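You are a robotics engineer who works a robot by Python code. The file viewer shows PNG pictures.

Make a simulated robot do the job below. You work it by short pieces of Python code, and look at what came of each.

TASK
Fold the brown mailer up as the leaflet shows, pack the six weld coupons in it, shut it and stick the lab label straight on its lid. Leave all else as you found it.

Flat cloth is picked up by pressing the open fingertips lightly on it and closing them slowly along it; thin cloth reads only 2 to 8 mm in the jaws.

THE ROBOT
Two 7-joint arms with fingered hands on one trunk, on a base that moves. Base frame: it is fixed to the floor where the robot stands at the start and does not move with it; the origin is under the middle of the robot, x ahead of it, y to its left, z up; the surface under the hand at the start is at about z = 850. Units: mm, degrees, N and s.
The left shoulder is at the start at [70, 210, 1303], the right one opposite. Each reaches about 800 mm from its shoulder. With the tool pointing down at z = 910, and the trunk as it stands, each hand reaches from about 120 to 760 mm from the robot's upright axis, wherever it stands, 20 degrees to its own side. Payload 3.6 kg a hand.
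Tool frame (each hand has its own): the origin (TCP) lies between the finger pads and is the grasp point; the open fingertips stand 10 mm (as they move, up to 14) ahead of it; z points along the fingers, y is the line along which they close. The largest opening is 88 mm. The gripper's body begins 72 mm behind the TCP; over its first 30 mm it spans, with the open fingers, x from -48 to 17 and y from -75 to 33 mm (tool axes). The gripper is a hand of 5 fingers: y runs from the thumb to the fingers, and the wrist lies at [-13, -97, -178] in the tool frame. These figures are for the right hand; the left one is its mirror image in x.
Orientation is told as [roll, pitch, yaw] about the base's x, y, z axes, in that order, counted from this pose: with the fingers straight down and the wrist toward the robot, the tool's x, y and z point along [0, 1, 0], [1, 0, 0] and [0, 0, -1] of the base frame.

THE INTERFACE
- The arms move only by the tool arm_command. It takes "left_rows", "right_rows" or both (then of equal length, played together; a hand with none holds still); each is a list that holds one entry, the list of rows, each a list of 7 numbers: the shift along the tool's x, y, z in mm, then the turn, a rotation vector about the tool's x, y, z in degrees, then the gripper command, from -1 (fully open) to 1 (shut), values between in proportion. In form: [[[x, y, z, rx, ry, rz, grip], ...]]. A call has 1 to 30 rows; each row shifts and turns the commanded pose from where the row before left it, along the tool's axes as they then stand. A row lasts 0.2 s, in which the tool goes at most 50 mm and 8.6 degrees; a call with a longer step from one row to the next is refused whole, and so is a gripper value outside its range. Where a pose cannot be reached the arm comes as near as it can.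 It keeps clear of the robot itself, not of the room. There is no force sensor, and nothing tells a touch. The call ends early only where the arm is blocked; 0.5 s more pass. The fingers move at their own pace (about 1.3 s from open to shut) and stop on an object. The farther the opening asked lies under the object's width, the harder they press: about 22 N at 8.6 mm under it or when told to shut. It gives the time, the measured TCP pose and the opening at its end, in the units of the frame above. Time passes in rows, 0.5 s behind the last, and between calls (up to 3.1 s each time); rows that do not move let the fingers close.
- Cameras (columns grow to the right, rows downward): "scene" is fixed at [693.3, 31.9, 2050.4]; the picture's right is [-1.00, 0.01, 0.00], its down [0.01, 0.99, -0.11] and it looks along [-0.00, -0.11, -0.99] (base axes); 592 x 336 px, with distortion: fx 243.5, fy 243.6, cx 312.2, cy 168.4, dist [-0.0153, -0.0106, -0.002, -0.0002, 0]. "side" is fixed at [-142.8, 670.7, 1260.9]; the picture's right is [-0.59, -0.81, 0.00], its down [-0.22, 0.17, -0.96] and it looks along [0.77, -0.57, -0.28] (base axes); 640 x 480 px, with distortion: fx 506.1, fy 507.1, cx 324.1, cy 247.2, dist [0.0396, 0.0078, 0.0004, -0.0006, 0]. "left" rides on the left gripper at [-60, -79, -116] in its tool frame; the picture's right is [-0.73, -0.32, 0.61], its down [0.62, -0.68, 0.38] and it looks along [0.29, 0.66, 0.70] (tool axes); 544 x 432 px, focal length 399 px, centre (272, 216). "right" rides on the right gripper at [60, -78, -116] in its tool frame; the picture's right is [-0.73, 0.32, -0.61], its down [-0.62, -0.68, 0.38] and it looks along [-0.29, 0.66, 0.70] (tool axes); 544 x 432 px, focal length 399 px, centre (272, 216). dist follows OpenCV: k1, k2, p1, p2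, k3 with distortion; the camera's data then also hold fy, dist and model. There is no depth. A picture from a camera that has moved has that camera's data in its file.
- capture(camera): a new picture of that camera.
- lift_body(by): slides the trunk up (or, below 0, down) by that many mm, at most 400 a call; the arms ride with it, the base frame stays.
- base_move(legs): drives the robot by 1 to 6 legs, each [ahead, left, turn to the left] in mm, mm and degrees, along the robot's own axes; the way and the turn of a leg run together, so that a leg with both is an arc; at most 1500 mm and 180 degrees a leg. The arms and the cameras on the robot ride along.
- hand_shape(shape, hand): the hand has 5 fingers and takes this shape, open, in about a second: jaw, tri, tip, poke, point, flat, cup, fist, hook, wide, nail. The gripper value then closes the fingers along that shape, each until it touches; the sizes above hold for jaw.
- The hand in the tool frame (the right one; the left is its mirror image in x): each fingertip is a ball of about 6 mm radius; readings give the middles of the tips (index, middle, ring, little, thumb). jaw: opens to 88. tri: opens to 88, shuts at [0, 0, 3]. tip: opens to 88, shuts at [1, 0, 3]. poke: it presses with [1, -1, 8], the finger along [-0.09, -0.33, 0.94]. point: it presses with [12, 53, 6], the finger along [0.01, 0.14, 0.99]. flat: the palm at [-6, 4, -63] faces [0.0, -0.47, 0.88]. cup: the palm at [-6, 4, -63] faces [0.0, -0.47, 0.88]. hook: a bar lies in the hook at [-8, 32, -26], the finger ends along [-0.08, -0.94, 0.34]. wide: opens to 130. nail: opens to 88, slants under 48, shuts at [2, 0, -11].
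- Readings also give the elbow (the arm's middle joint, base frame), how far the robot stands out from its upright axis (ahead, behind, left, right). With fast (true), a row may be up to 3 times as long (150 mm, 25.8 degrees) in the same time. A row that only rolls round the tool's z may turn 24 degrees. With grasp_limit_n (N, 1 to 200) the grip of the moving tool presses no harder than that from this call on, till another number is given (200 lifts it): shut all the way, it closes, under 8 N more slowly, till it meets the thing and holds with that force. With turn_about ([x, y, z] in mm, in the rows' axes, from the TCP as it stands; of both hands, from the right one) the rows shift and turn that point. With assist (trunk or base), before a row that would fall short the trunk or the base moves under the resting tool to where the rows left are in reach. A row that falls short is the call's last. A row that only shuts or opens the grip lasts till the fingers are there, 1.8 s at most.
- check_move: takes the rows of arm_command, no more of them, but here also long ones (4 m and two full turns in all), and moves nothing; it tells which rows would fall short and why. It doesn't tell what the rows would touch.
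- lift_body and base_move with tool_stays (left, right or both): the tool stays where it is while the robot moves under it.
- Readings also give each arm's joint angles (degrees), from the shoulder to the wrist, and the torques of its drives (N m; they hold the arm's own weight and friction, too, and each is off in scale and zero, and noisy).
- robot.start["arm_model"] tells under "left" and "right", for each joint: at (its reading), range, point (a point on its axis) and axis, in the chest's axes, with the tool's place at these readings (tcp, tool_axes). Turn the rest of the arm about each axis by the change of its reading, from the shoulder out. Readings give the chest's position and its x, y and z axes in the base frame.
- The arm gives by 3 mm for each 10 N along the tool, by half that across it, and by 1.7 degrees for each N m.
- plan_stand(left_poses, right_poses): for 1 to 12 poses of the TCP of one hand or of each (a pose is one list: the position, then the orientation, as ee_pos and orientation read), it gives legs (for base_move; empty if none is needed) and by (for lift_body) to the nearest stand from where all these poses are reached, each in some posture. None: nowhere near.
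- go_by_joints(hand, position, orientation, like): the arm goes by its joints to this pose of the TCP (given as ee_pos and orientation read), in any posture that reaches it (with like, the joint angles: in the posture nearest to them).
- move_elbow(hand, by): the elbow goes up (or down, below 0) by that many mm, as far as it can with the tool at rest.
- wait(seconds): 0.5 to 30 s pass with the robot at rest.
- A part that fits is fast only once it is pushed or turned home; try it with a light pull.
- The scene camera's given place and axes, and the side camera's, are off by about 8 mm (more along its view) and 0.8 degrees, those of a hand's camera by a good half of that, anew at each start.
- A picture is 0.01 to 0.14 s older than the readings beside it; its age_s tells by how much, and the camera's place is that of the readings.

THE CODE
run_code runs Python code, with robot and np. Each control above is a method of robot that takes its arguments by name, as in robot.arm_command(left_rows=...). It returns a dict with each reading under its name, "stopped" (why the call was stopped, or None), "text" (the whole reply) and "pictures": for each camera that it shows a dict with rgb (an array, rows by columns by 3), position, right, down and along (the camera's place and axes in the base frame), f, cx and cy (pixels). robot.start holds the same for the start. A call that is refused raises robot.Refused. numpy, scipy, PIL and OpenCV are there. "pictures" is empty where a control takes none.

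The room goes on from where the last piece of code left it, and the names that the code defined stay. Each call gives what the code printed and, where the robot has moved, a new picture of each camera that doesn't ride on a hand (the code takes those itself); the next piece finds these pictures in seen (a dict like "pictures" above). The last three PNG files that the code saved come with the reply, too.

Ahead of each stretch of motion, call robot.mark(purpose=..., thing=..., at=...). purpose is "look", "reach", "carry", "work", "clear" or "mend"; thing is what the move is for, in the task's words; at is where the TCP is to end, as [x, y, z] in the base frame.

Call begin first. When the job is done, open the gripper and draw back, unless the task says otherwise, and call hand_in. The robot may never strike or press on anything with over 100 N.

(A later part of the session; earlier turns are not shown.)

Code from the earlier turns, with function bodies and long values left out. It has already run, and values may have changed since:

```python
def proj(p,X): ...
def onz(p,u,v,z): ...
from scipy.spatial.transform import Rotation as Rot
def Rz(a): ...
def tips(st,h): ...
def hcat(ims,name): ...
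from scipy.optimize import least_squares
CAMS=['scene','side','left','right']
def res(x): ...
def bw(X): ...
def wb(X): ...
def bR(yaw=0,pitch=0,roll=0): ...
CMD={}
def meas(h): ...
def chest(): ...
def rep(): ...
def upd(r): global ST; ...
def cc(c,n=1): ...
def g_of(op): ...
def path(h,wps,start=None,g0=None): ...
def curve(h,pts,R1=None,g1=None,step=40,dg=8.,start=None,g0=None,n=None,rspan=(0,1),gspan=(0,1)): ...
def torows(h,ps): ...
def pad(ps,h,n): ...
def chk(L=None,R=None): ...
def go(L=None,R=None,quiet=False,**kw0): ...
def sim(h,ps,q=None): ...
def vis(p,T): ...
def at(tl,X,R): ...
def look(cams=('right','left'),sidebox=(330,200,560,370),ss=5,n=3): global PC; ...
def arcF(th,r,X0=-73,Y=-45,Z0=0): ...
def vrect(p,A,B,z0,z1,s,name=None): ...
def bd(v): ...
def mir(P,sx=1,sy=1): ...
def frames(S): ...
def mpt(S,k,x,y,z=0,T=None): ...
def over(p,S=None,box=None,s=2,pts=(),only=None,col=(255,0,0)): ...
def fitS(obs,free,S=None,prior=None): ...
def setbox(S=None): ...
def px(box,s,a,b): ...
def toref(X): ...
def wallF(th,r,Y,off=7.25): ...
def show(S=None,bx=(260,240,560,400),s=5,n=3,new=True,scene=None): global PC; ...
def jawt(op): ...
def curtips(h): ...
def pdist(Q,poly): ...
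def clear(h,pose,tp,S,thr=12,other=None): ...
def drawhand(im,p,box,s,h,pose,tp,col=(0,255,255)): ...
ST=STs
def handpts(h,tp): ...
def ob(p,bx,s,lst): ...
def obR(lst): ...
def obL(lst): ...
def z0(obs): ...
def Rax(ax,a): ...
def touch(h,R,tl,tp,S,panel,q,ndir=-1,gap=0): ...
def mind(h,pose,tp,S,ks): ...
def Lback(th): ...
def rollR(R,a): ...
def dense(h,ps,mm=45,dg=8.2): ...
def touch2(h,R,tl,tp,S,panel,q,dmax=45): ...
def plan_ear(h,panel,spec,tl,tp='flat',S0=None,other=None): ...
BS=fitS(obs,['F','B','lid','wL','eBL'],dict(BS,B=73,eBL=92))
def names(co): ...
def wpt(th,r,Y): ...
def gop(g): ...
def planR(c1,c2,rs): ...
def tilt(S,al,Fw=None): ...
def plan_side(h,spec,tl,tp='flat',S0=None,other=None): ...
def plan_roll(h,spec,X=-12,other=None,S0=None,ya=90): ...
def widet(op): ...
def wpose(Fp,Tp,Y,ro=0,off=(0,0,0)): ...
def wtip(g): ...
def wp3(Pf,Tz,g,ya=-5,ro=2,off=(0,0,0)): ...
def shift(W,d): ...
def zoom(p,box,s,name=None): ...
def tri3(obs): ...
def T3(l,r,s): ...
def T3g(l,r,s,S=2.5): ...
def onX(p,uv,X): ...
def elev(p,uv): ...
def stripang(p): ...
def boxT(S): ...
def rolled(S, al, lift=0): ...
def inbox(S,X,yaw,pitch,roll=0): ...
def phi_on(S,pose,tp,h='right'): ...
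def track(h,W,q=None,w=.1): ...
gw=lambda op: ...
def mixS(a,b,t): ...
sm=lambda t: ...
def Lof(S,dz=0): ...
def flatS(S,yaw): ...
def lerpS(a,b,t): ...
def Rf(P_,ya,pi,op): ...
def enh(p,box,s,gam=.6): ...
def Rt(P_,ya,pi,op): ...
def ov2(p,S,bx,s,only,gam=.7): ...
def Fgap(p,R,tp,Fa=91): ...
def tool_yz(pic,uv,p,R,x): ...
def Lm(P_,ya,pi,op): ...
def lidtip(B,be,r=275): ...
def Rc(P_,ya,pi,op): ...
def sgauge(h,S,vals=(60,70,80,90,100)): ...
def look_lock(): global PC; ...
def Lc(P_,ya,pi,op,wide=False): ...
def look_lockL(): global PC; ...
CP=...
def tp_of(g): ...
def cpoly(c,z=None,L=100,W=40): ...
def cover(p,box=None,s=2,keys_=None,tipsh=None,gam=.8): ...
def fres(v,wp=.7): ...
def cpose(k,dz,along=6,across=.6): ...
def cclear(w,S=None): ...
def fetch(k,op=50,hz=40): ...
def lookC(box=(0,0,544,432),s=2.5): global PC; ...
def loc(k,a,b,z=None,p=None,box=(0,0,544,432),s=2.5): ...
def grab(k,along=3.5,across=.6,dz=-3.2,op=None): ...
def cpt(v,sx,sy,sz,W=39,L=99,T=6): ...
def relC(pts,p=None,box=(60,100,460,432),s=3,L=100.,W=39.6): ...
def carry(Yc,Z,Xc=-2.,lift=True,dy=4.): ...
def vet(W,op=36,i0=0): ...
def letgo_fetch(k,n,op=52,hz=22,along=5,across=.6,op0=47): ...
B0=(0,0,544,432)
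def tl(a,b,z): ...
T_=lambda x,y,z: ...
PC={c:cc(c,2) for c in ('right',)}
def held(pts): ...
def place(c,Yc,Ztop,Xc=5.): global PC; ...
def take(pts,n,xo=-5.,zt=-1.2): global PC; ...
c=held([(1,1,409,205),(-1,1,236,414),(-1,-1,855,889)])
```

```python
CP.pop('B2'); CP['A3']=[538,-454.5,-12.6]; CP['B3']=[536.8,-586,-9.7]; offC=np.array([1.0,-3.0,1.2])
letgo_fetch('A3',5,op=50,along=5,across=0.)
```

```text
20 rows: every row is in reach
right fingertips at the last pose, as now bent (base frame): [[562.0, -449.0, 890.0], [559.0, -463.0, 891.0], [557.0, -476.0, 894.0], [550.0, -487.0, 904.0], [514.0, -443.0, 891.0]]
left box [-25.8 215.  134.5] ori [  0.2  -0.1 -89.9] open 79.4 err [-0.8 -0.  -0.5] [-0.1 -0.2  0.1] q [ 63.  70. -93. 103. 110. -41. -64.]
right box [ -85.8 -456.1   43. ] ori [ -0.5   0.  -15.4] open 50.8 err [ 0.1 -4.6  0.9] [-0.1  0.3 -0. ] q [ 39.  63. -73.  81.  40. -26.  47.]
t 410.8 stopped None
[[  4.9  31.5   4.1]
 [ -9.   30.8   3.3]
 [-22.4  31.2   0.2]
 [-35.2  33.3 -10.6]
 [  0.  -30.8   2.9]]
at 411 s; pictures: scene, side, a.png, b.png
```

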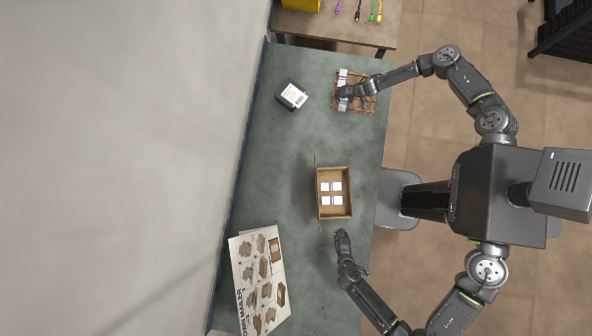

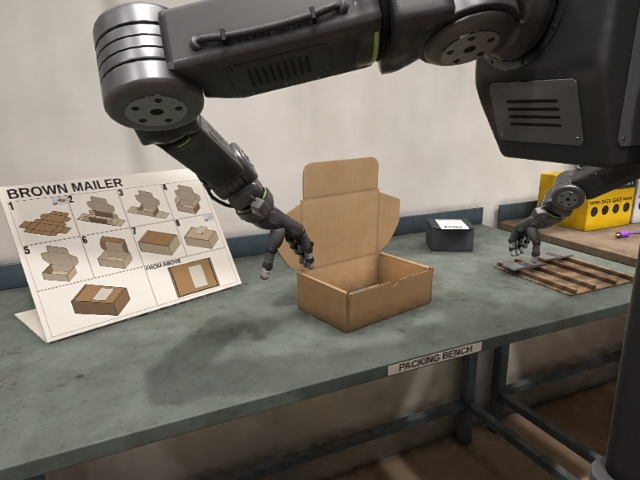

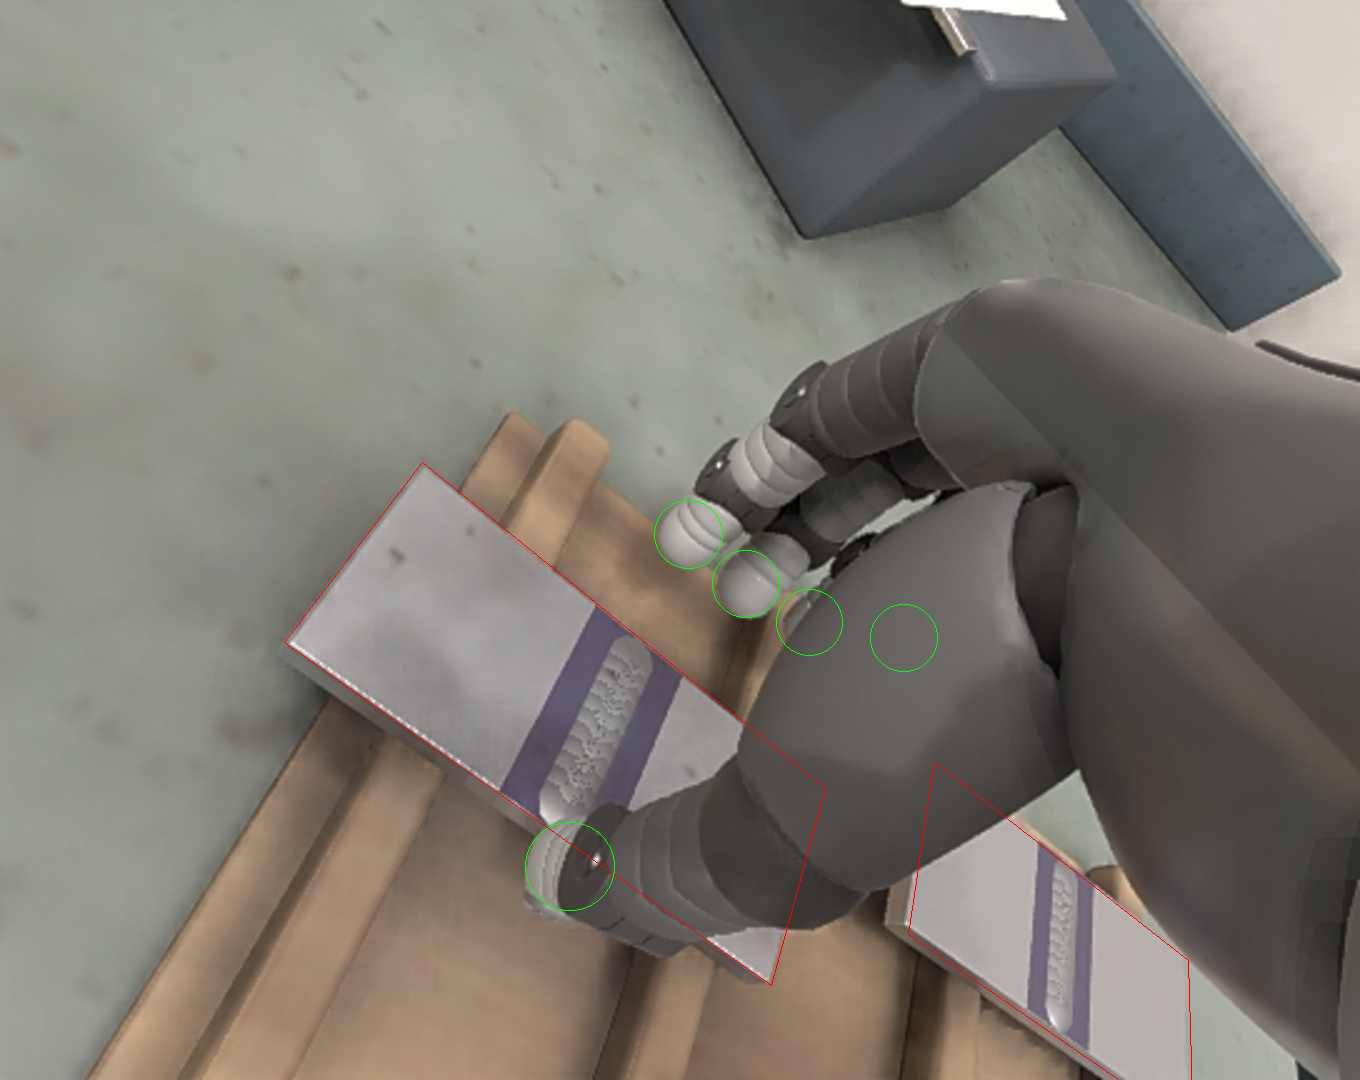

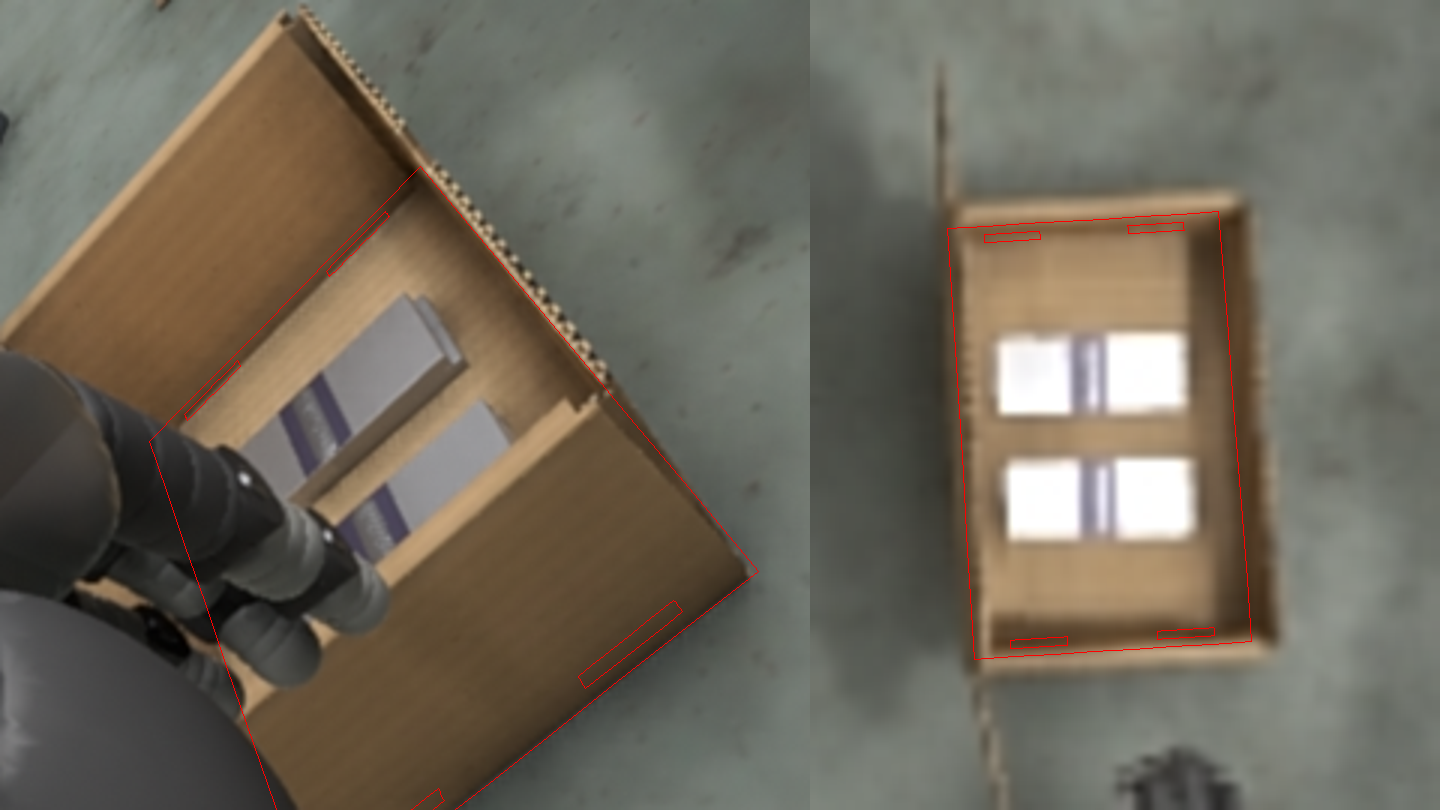

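```python
def take_place(pts,n,Yc,Ztop,Xc=5.,xo=-5.5,zt=-1.4):
    global PC
    v=relC(pts,box=B0,s=2.5,L=97.3,W=38.5); t,R_=meas('right'); c=R_.T@(v[:3]-t)
    p0,R=CMD['right']; d=np.array([c[0]-xo,c[1],c[2]-zt]); assert abs(d[0])<9 and abs(d[1])<6 and 15<d[2]<30,d
    p=p0+R@d
    W=path('right',[(p+[0,0,13],None,None,-1),(p+[0,0,3],None,None,-1),(p,None,None,-1),(p,None,1.,-1)])
    go(None,W,quiet=True); ft=np.array(ST['right_fingertips']); print(meas('right')[0],ST['right_opening'],ft)
    if 32<ST['right_opening']<40:
        yo=(ft[:2,1].mean()+ft[4,1])/2
        W=carry(Yc,Ztop+6+zt,Xc=Xc+xo,lift=True,dy=-yo)
        if vet(W):
            robot.mark(purpose='carry',thing='weld coupon %d'%n,at=[float(v) for v in W[-1][0]]); go(None,W)
    PC={c:cc(c,2) for c in CAMS}
    hcat([enh(PC['right'],(0,0,544,432),2,.8),enh(PC['left'],(150,0,420,270),3,.8)],'a.png')
offB=np.array([-0.3,-1.5,1.0])
take_place([(1,1,423,466),(-1,1,291,642),(-1,-1,772,982)],5,35,16)
```

```text
world [ 536.8 -453.2  874.6  -12.5] tool [-2.1 -1.1 18.9] res [ 0.7 -0.1 -0.5  0.3 -0.1 -0.2]
[ 538.1 -446.2  873.2] 33.2 [[  4.8  22.5   2.5]
 [ -8.7  21.9   2.4]
 [-23.7  21.8   1.5]
 [-35.8  19.1 -10.9]
 [  0.4 -26.3   3.7]]
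coupon (18, 'B', 17)
[-0.2 38.5 23.6] base:middle2 12,index2 13,thumb2 13
[-0.2 38.5 19.6] base:middle2 8,index2 9,thumb2 9 | table:middle2 11,index2 11,thumb2 11
21 rows: every row is in reach
right fingertips at the last pose, as now bent (base frame): [[597.0, 66.0, 868.0], [611.0, 67.0, 868.0], [625.0, 67.0, 870.0], [638.0, 65.0, 882.0], [604.0, 18.0, 868.0]]
left box [-26.3 216.8 133.8] ori [  0.2  -0.2 -89.9] open 79.4 err [-1.3  1.8 -1.2] [-0.2 -0.2  0.1] q [ 62.  70. -93. 102. 110. -40. -63.]
right box [-0.8 44.  28. ] ori [ 0.2 -0.5 90.2] open 20.1 err [-0.6  5.5  8.4] [0.5 0.2 0.2] q [ 53.  -3. -80.  38.  97. -54. -79.]
t 418.8 stopped None
at 419 s; pictures: scene, side, a.png
```

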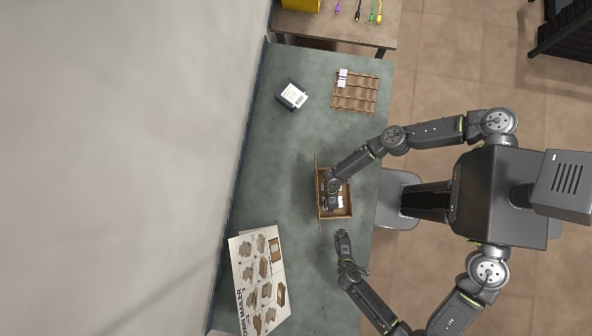

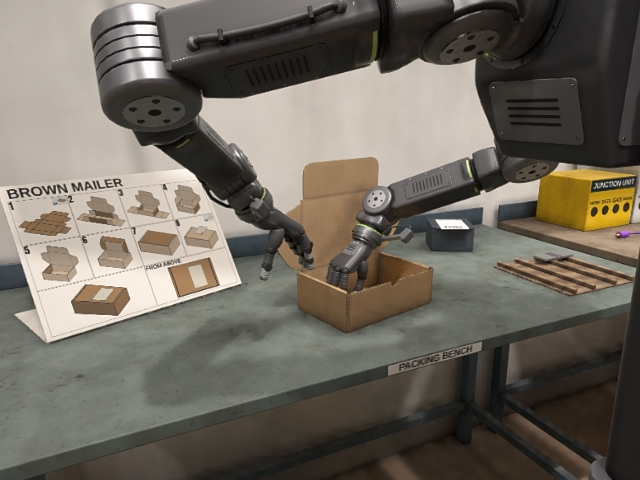

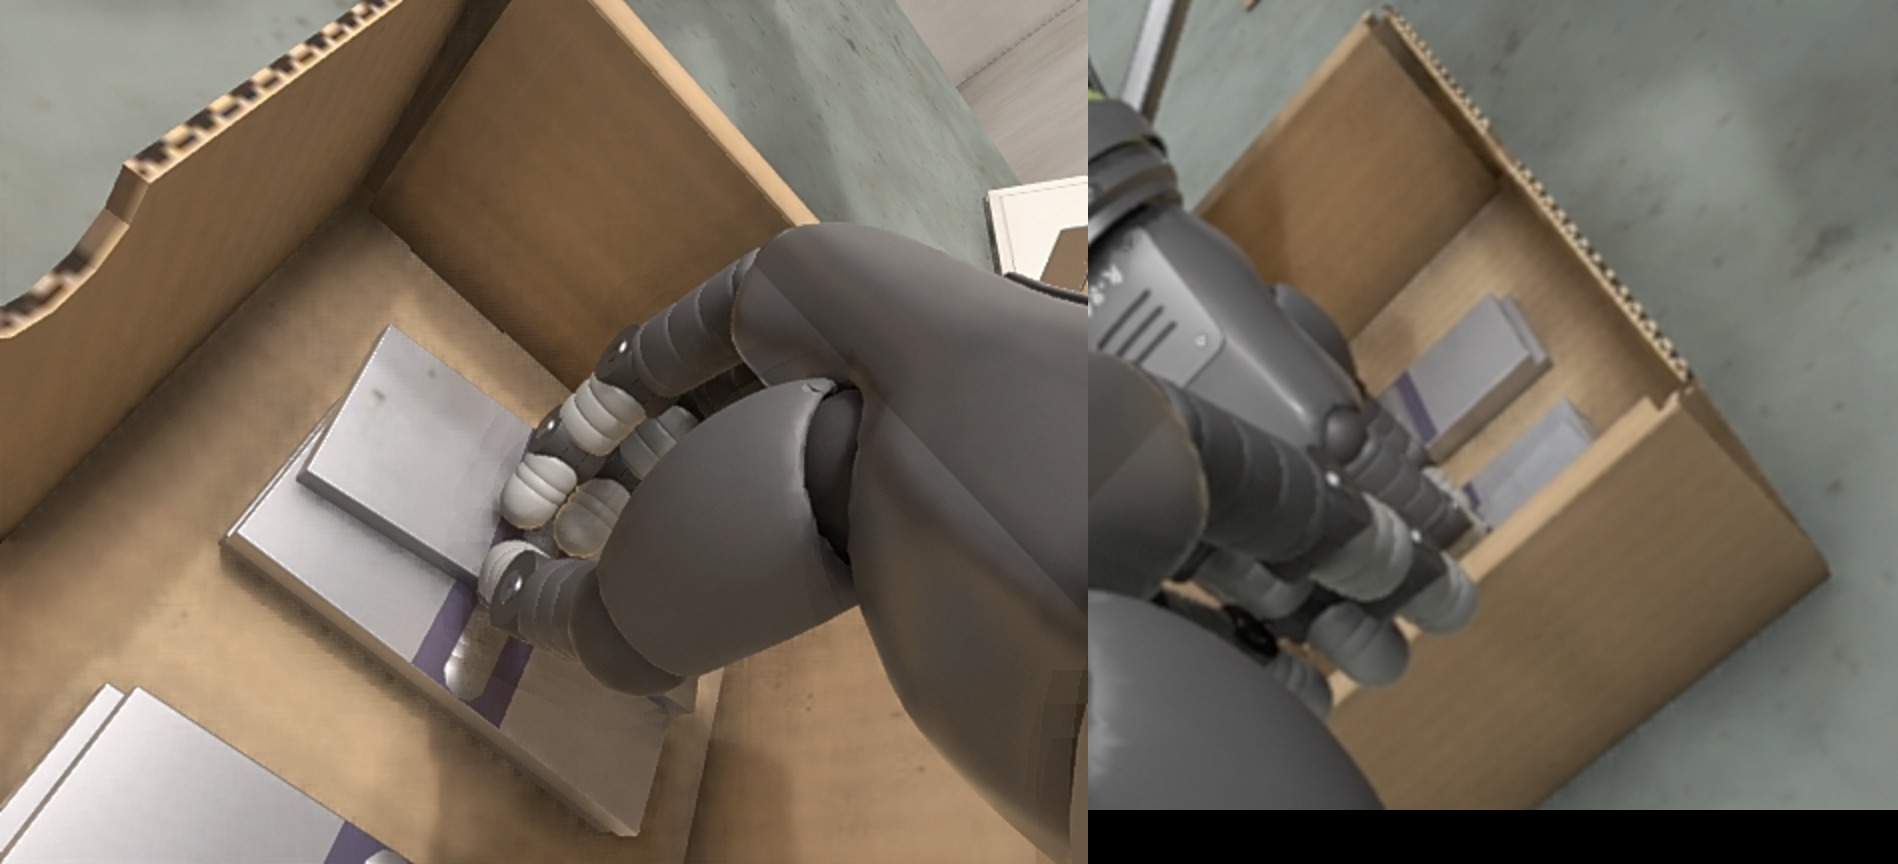

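```python
p=PC['right']
for z in (21,19,17):
    print(z,[wb(onz(p,*px(B0,2,*q),850.5+z)) for q in [(390,325),(307,470),(478,577),(530,428),(693,708)]])
print('lower',[wb(onz(p,*px(B0,2,*q),850.5+14.7)) for q in [(240,535),(637,833)]])
print(np.array([wb(x) for x in tips(ST,'right')]))
enh(p,(100,140,380,432),4,.7).save('a.png')
enh(PC['scene'],(315,170,355,225),16,1).save('b.png')
```

```text
21 [array([-43.7,  69.2,  21. ]), array([-39.9,  31.3,  21. ]), array([-2.6, 35.1, 21. ]), array([-6.7, 72.8, 21. ]), array([55.9, 41.8, 21. ])]
19 [array([-43.6,  71. ,  19. ]), array([-39.7,  32.5,  19. ]), array([-1.7, 36.3, 19. ]), array([-6. , 74.7, 19. ]), array([57.7, 43.2, 19. ])]
17 [array([-43.4,  72.7,  17. ]), array([-39.5,  33.6,  17. ]), array([-0.9, 37.6, 17. ]), array([-5.2, 76.5, 17. ]), array([59.4, 44.5, 17. ])]
lower [array([-41.7,  17.7,  14.7]), array([54.6, 14.7, 14.7])]
[[-5.9 53.5 27.2]
 [ 7.9 57.  26.8]
 [22.2 63.4 28.6]
 [35.2 56.5 39.1]
 [-1.7 36.1 27.9]]
at 419 s; pictures: a.png, b.png
```

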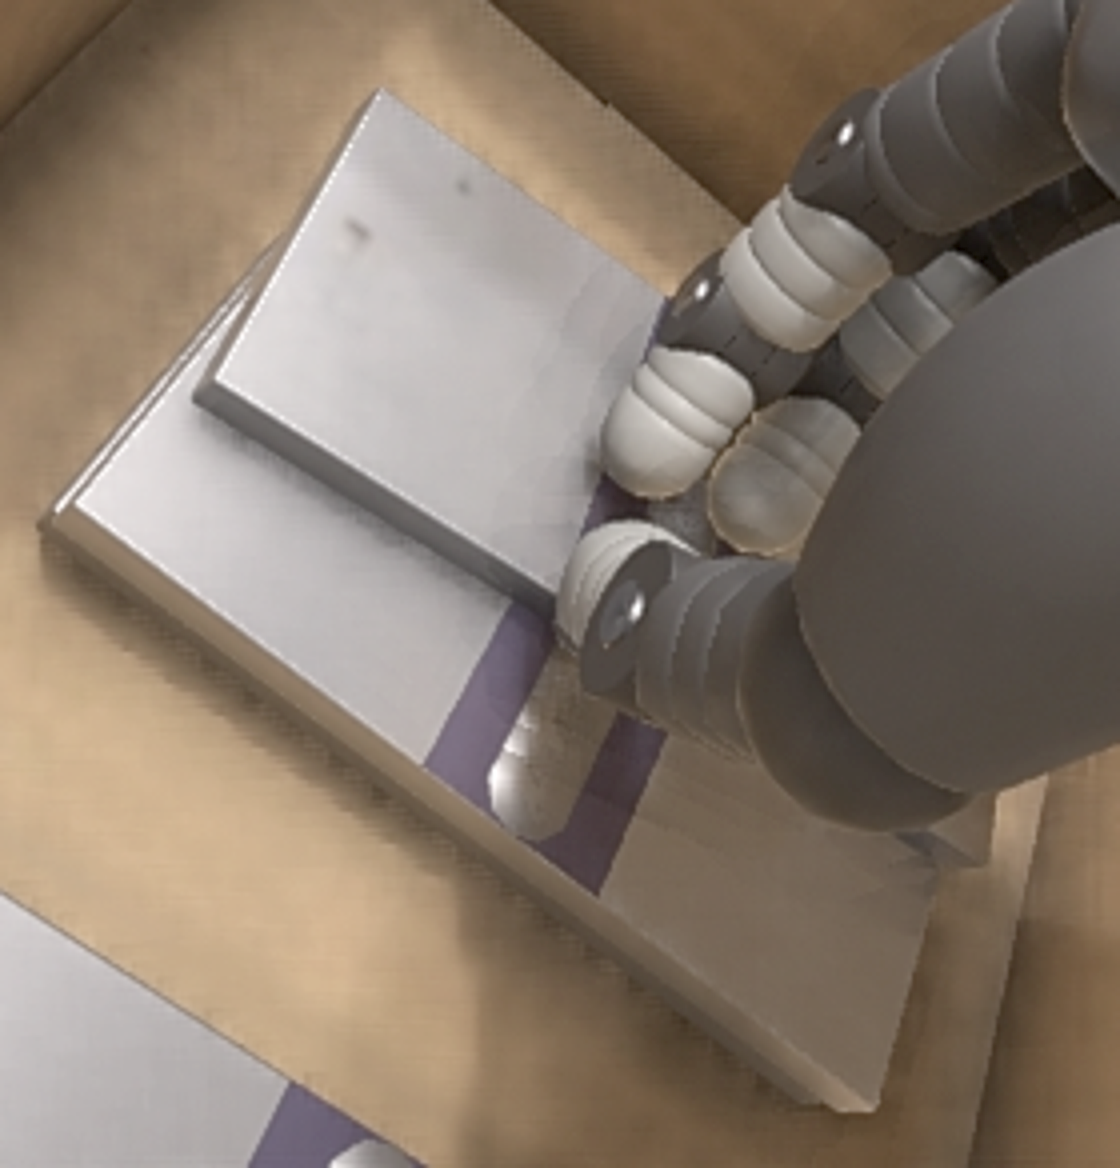

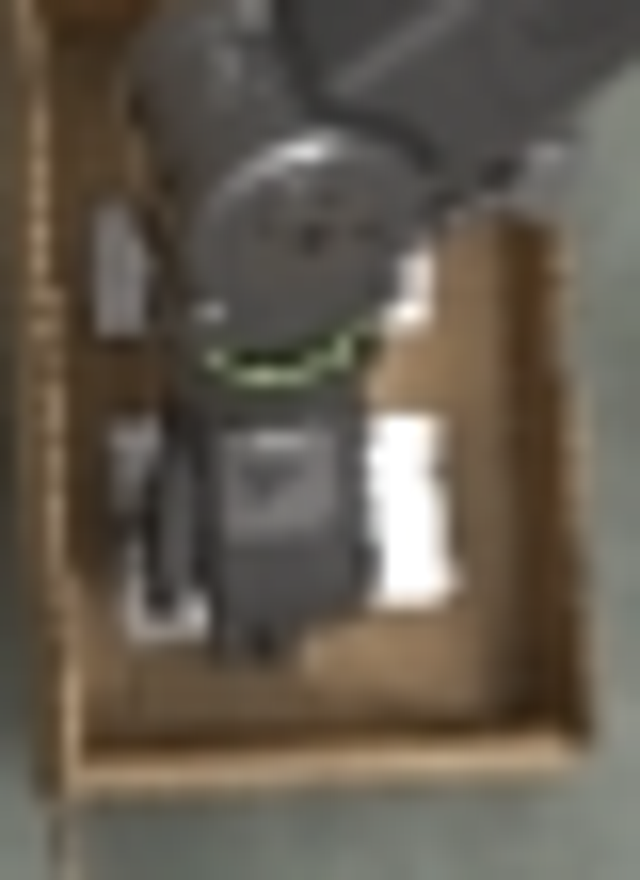

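```python
p0=wb(CMD['right'][0]); print(p0)
W=path('right',[(bw(p0+[0,0,4.3]),None,None,-1),(bw(p0+[0,-14.5,4.3]),bR(83,0),None,-4)])
robot.mark(purpose='mend',thing='weld coupon 5',at=[float(v) for v in W[-1][0]])
go(None,W); print(np.array([wb(x) for x in tips(ST,'right')]))
PC={c:cc(c,2) for c in CAMS}
hcat([enh(PC['right'],(0,0,544,432),2,.8),enh(PC['left'],(150,0,420,270),3,.8)],'a.png')
```

```text
[-0.2 38.5 19.6]
left box [-26.6 216.1 133.1] ori [  0.1  -0.1 -89.9] open 79.4 err [-1.6  1.1 -1.9] [-0.1 -0.1  0.1] q [ 63.  70. -93. 103. 110. -41. -63.]
right box [-0.7 24.6 25.9] ori [ 0.3 -0.2 83.2] open 7.9 err [-0.5  0.5  2. ] [0.2 0.3 0.2] q [ 53.   4. -84.  49.  97. -48. -68.]
t 420.6 stopped None
[[-4.7 30.5 23.7]
 [ 8.7 28.8 23.5]
 [24.5 41.  26.3]
 [36.1 26.7 36.7]
 [-2.6 21.9 26.1]]
at 421 s; pictures: scene, side, a.png
```

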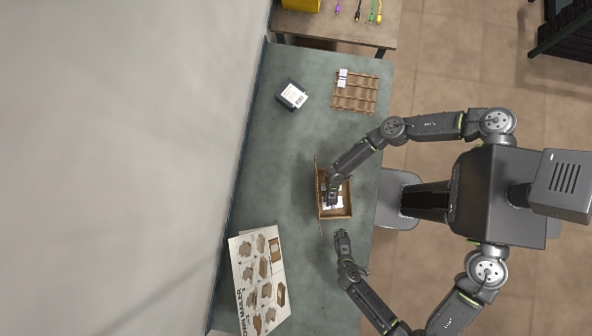

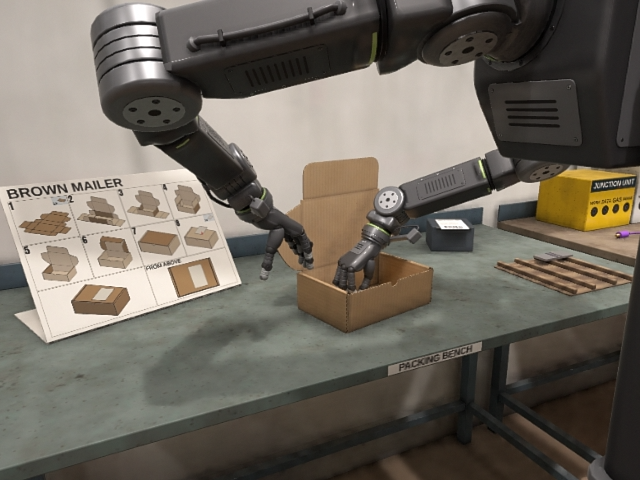

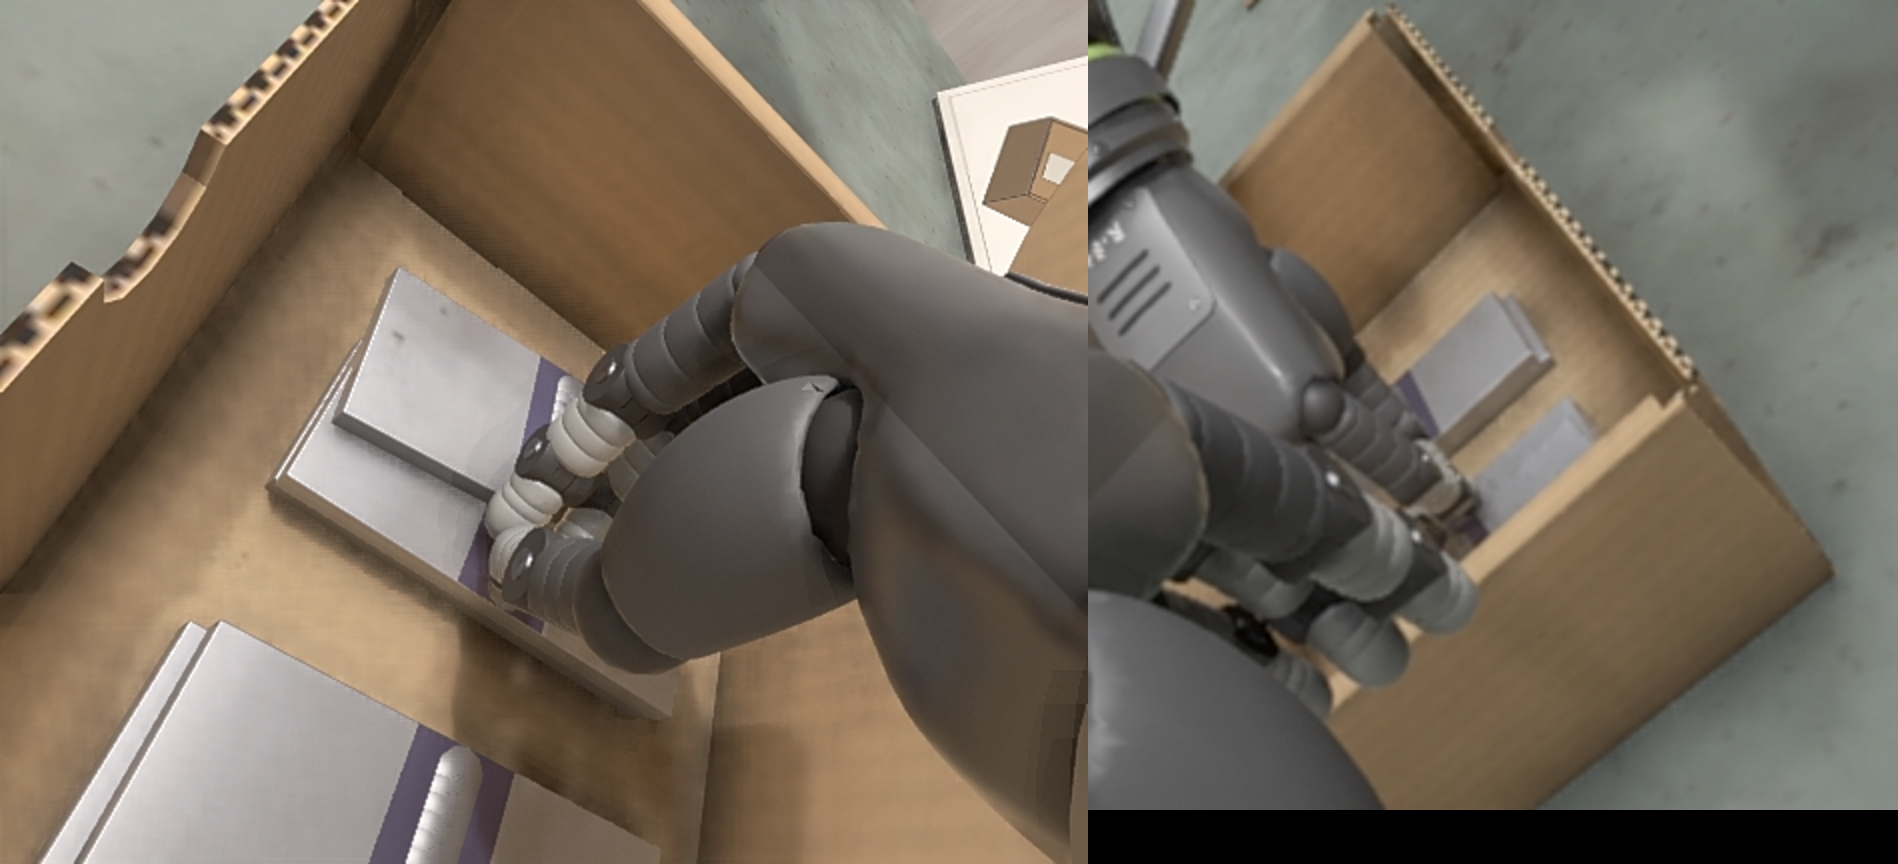

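```python
p0=wb(CMD['right'][0])
W=path('right',[(bw(p0+[0,0,9]),None,None,-1),(bw((0,47,35)),bR(90,0),gw(68),-4)])
for w in W: print(clear('right',w[:2],jawt(68),BS,14))
go(None,W); print(np.array([wb(x) for x in tips(ST,'right')]))
PC={c:cc(c,2) for c in CAMS}
hcat([enh(PC['right'],(0,0,544,432),2,.8),enh(PC['left'],(150,0,420,270),3,.8)],'a.png')
```

```text
sL:middle0 13,middle1 13 | iL:middle0 11,middle1 11,middle2 12
eFL:index1 10,index2 10,index0 11 | eBL:middle1 8,middle2 9,middle0 9 | oL:middle0 12,middle1 12,middle2 13 | sL:middle0 7,middle1 7,ring0 8 | iL:middle0 5,middle1 5,middle2 6
left box [-26.5 216.  132.9] ori [  0.1  -0.1 -89.9] open 79.4 err [-1.5  1.  -2.1] [-0.1 -0.1  0.1] q [ 63.  70. -93. 103. 110. -41. -63.]
right box [ 0.3 45.8 35.5] ori [ 0.4  0.  90.2] open 68.7 err [ 0.3 -1.2  0.5] [-0.   0.4  0.2] q [ 54.  -1. -83.  43.  98. -53. -74.]
t 423.6 stopped None
[[-4.4 84.3 31.4]
 [ 8.7 84.7 31.7]
 [22.8 86.  35.3]
 [36.7 86.8 46.7]
 [ 0.6  5.4 32.4]]
at 424 s; pictures: scene, side, a.png
```

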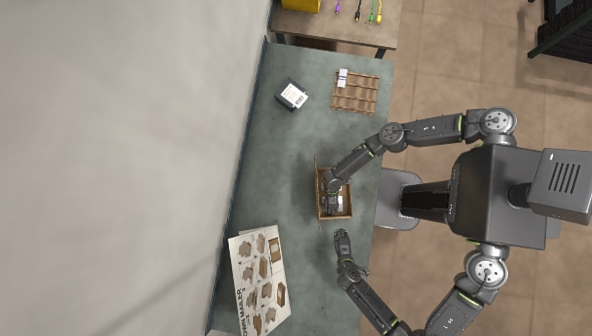

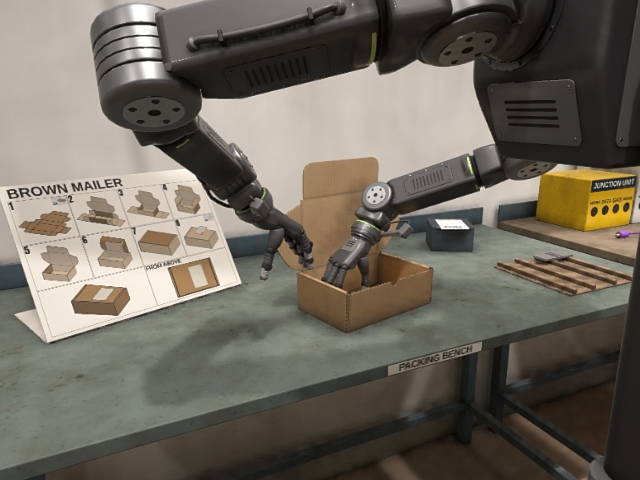

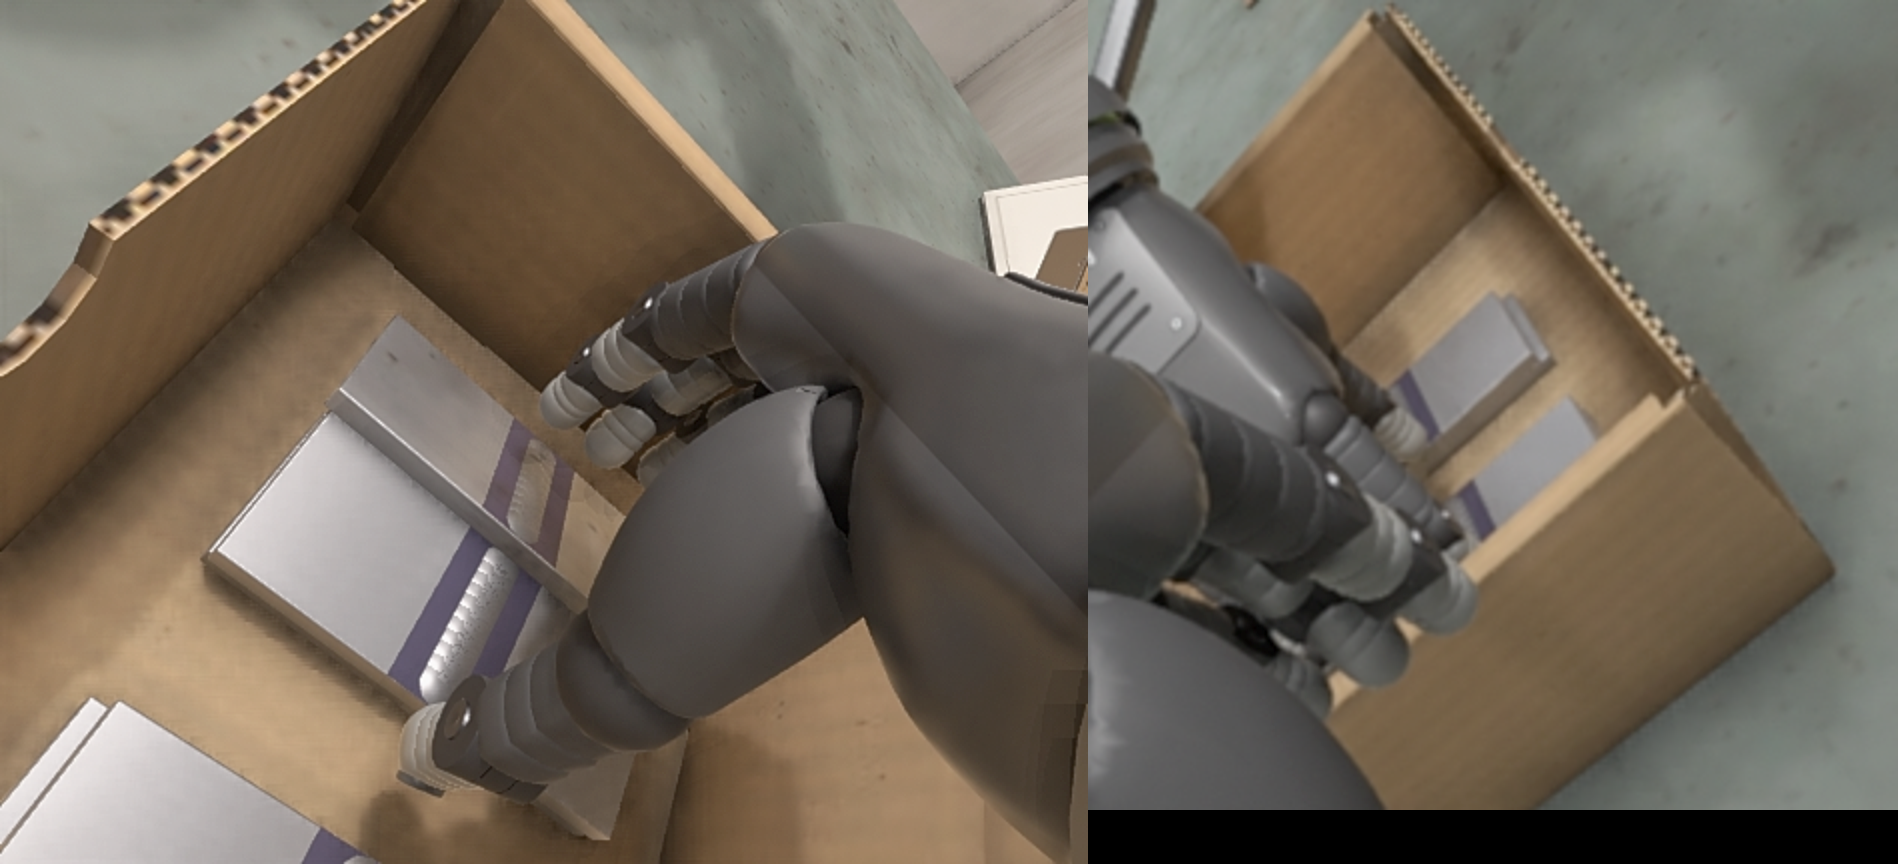

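```python
p=PC['right']
def cptb(v,sx,sy,sz,W=39,L=99,T=6):
    R=Rz(v[3])@Rot.from_euler('x',v[4],degrees=True).as_matrix()
    return bw(np.array(v[:3])+R@np.array([-sy*L/2,sx*W/2,sz*T/2]))
enh(p,(140,140,330,320),6,.7).save('a.png')
obs=[((-1,1,1),(341,388)),((1,1,1),(397,314)),((-1,1,-1),(327,406))]
def f(v):
    o=list(np.concatenate([proj(p,cptb(v,*k))-px(B0,2,*uv) for k,uv in obs]))
    for (k1,k2,uv) in [((-1,1,1),(-1,-1,1),(588,598)),((1,1,1),(1,-1,1),(625,517))]:
        a,b=proj(p,cptb(v,*k1)),proj(p,cptb(v,*k2)); n=np.array([-(b-a)[1],(b-a)[0]]); o.append((px(B0,2,*uv)-a)@n/np.linalg.norm(n))
    o.append(2*(wb(cptb(v,1,0,-1))[2]-2.5)); return o
s=least_squares(f,[6,65,12,0,-25]); print(s.x,np.round(s.fun,1))
for k in [(-1,1,1),(-1,1,-1),(1,1,1),(1,1,-1),(-1,-1,1),(1,-1,1)]: print(k,wb(cptb(s.x,*k)))
```

```text
[  7.9  72.7  11.8  -1.9 -19.3] [ 0.2  0.1  0.9  0.4 -1.2 -0.   0.7 -0.2 -0. ]
(-1, 1, 1) [-42.1  56.9  21. ]
(-1, 1, -1) [-42.2  54.9  15.4]
(1, 1, 1) [-41.   93.7   8.1]
(1, 1, -1) [-41.   91.7   2.5]
(-1, -1, 1) [56.8 53.7 21. ]
(1, -1, 1) [58.  90.5  8.1]
at 424 s; pictures: a.png
```

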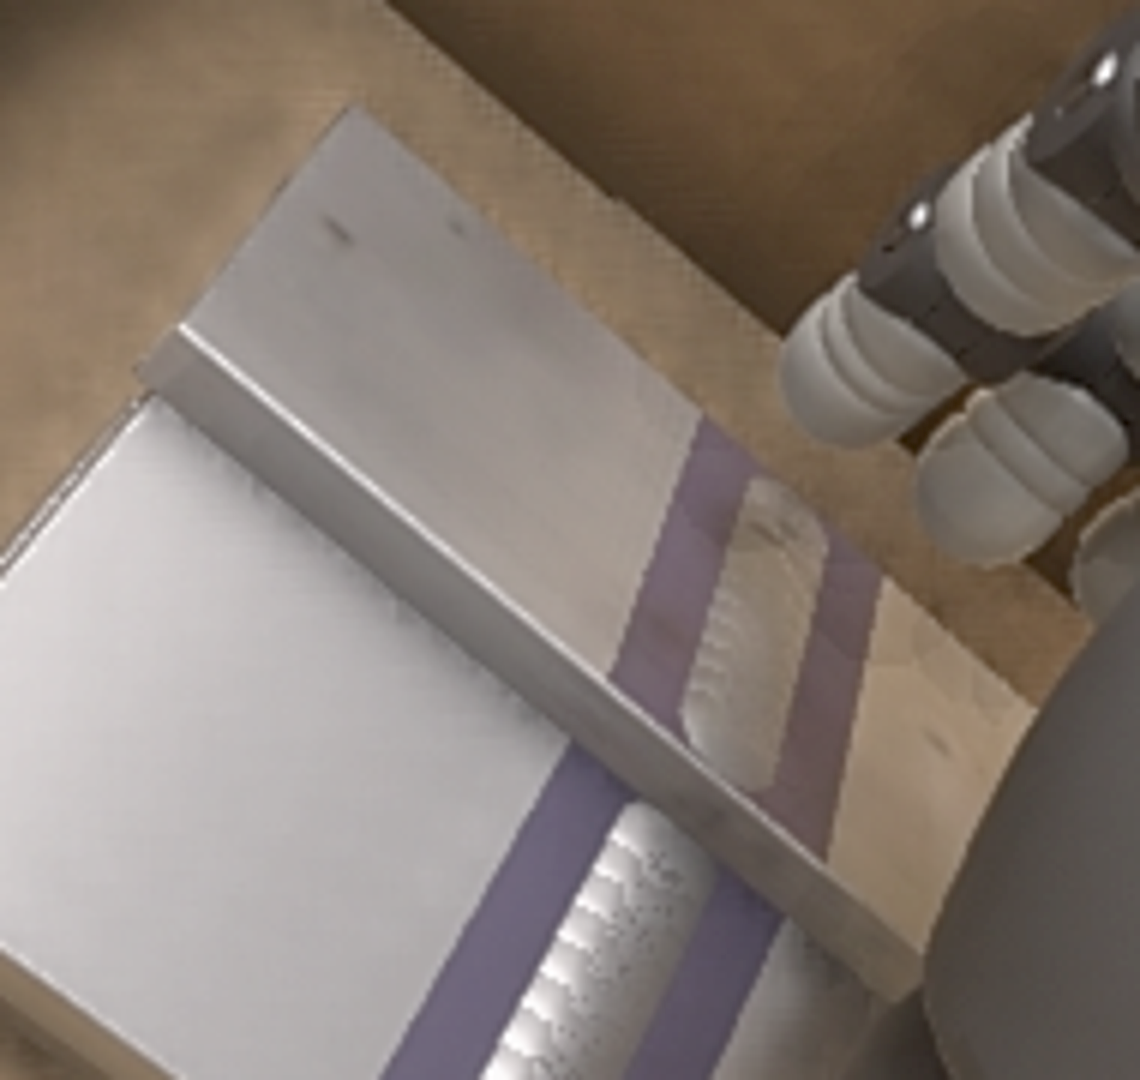

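```python
W=path('right',[(bw((0,38,30)),None,gw(6),-4),(bw((0,38,24)),None,gw(6),-1),(bw((0,50.5,24)),None,None,-3)])
for w in W[3:]: print(clear('right',w[:2],jawt(6),BS,14))
robot.mark(purpose='mend',thing='weld coupon 5',at=[float(v) for v in W[-1][0]])
go(None,W); print(np.array([wb(x) for x in tips(ST,'right')]))
PC={c:cc(c,2) for c in CAMS}
hcat([enh(PC['right'],(0,0,544,432),2,.8),enh(PC['left'],(150,0,420,270),3,.8)],'a.png')
```

```text
base:middle2 12,index2 13,thumb2 13
base:middle2 12,index2 13,thumb2 13
base:middle2 12,index2 13,thumb2 13
base:middle2 12,index2 13,thumb2 13
left box [-26.5 216.  133. ] ori [  0.1  -0.1 -89.9] open 79.4 err [-1.5  1.  -2. ] [-0.1 -0.1  0.1] q [ 63.  70. -93. 103. 110. -41. -63.]
right box [-0.4 49.4 24.1] ori [ 0.5 -0.1 90.2] open 5.3 err [-0.4 -1.1  0.1] [0.1 0.5 0.2] q [ 53.  -4. -82.  38.  98. -53. -78.]
t 425.8 stopped None
[[-5.3 57.3 20.7]
 [ 8.4 58.1 20.4]
 [21.8 59.2 24. ]
 [36.3 61.2 33.8]
 [-0.2 41.7 21.8]]
at 426 s; pictures: scene, side, a.png
```

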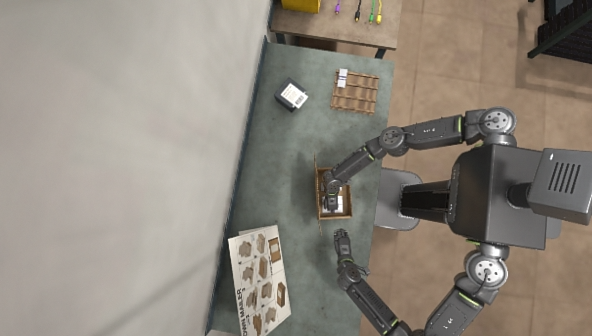

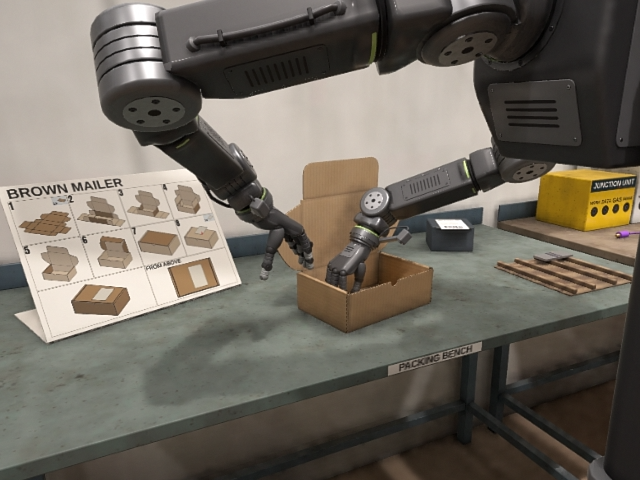

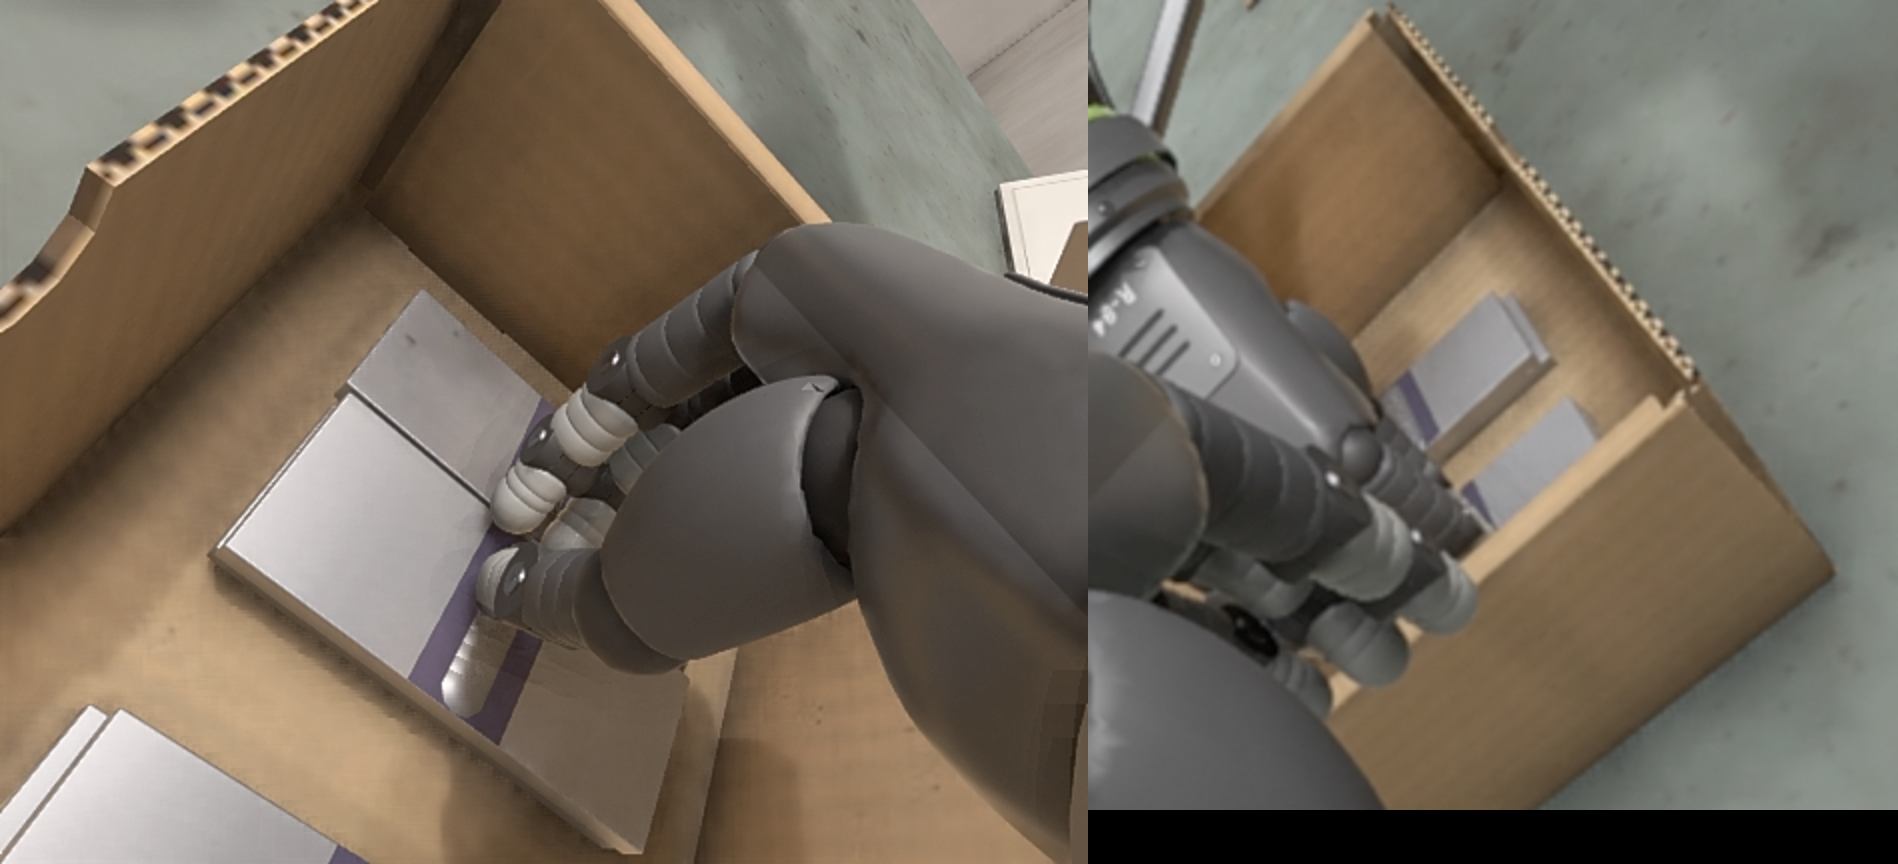

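```python
p=PC['right']; print([wb(onz(p,*px(B0,2,*q),850.5+8.6)) for q in [(421,290),(347,382),(545,399)]],'wall foot',[wb(onz(p,*px(B0,2,*q),853)) for q in [(370,212),(575,390)]])
CP.pop('A3')
p0=wb(CMD['right'][0]); p1,R1=cpose('B3',22,5,0)
W=curve('right',[bw(p0*[1,1,0]+[0,-5,230]),bw((-35,-230,150)),p1+[0,0,125],p1+[0,0,12]],R1,gw(50),46,rspan=(.17,.97),gspan=(.25,.7))+[(p1,R1,gw(50))]
for w in W[:8]: print(wb(w[0]),clear('right',w[:2],jawt((1-w[2])*65),BS,18))
if 'every row' in chk(None,W)['text']:
    robot.mark(purpose='reach',thing='weld coupon 6',at=[float(v) for v in cpose('B3',-1,5,0)[0]]); go(None,W); lookC()
```

```text
[array([-41.8,  96.4,   8.6]), array([-42.4,  62.9,   8.6]), array([-2.6, 96.2,  8.6])] wall foot [array([-61.9, 110.8,   2.5]), array([  6.1, 112. ,   2.5])]
[-0.7 43.7 67.3] 
[ -3.4  22.2 105.3] 
[ -8.  -12.4 131.7] 
[-13.5 -53.1 147.3] 
[-19.4 -95.9 156. ] 
[ -25.5 -139.2  160.4] 
[ -31.8 -182.8  162. ] 
[ -38.1 -226.3  161.5] 
18 rows: every row is in reach
right fingertips at the last pose, as now bent (base frame): [[548.0, -577.0, 891.0], [545.0, -591.0, 891.0], [545.0, -605.0, 894.0], [544.0, -618.0, 905.0], [531.0, -579.0, 892.0]]
left box [-26.4 215.  134.5] ori [  0.   -0.1 -89.9] open 79.4 err [-1.4  0.  -0.5] [-0.1 -0.   0.1] q [ 63.  70. -93. 103. 110. -41. -63.]
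right box [ -90.6 -585.5   45.3] ori [ -0.3  -0.2 -12.2] open 48.4 err [ 2.1 -2.7  3.2] [0.  0.1 0.3] q [ 44.  57. -71.  44. 112. -25. -36.]
t 430.9 stopped None
at 431 s; pictures: scene, side, a.png, b.png
```

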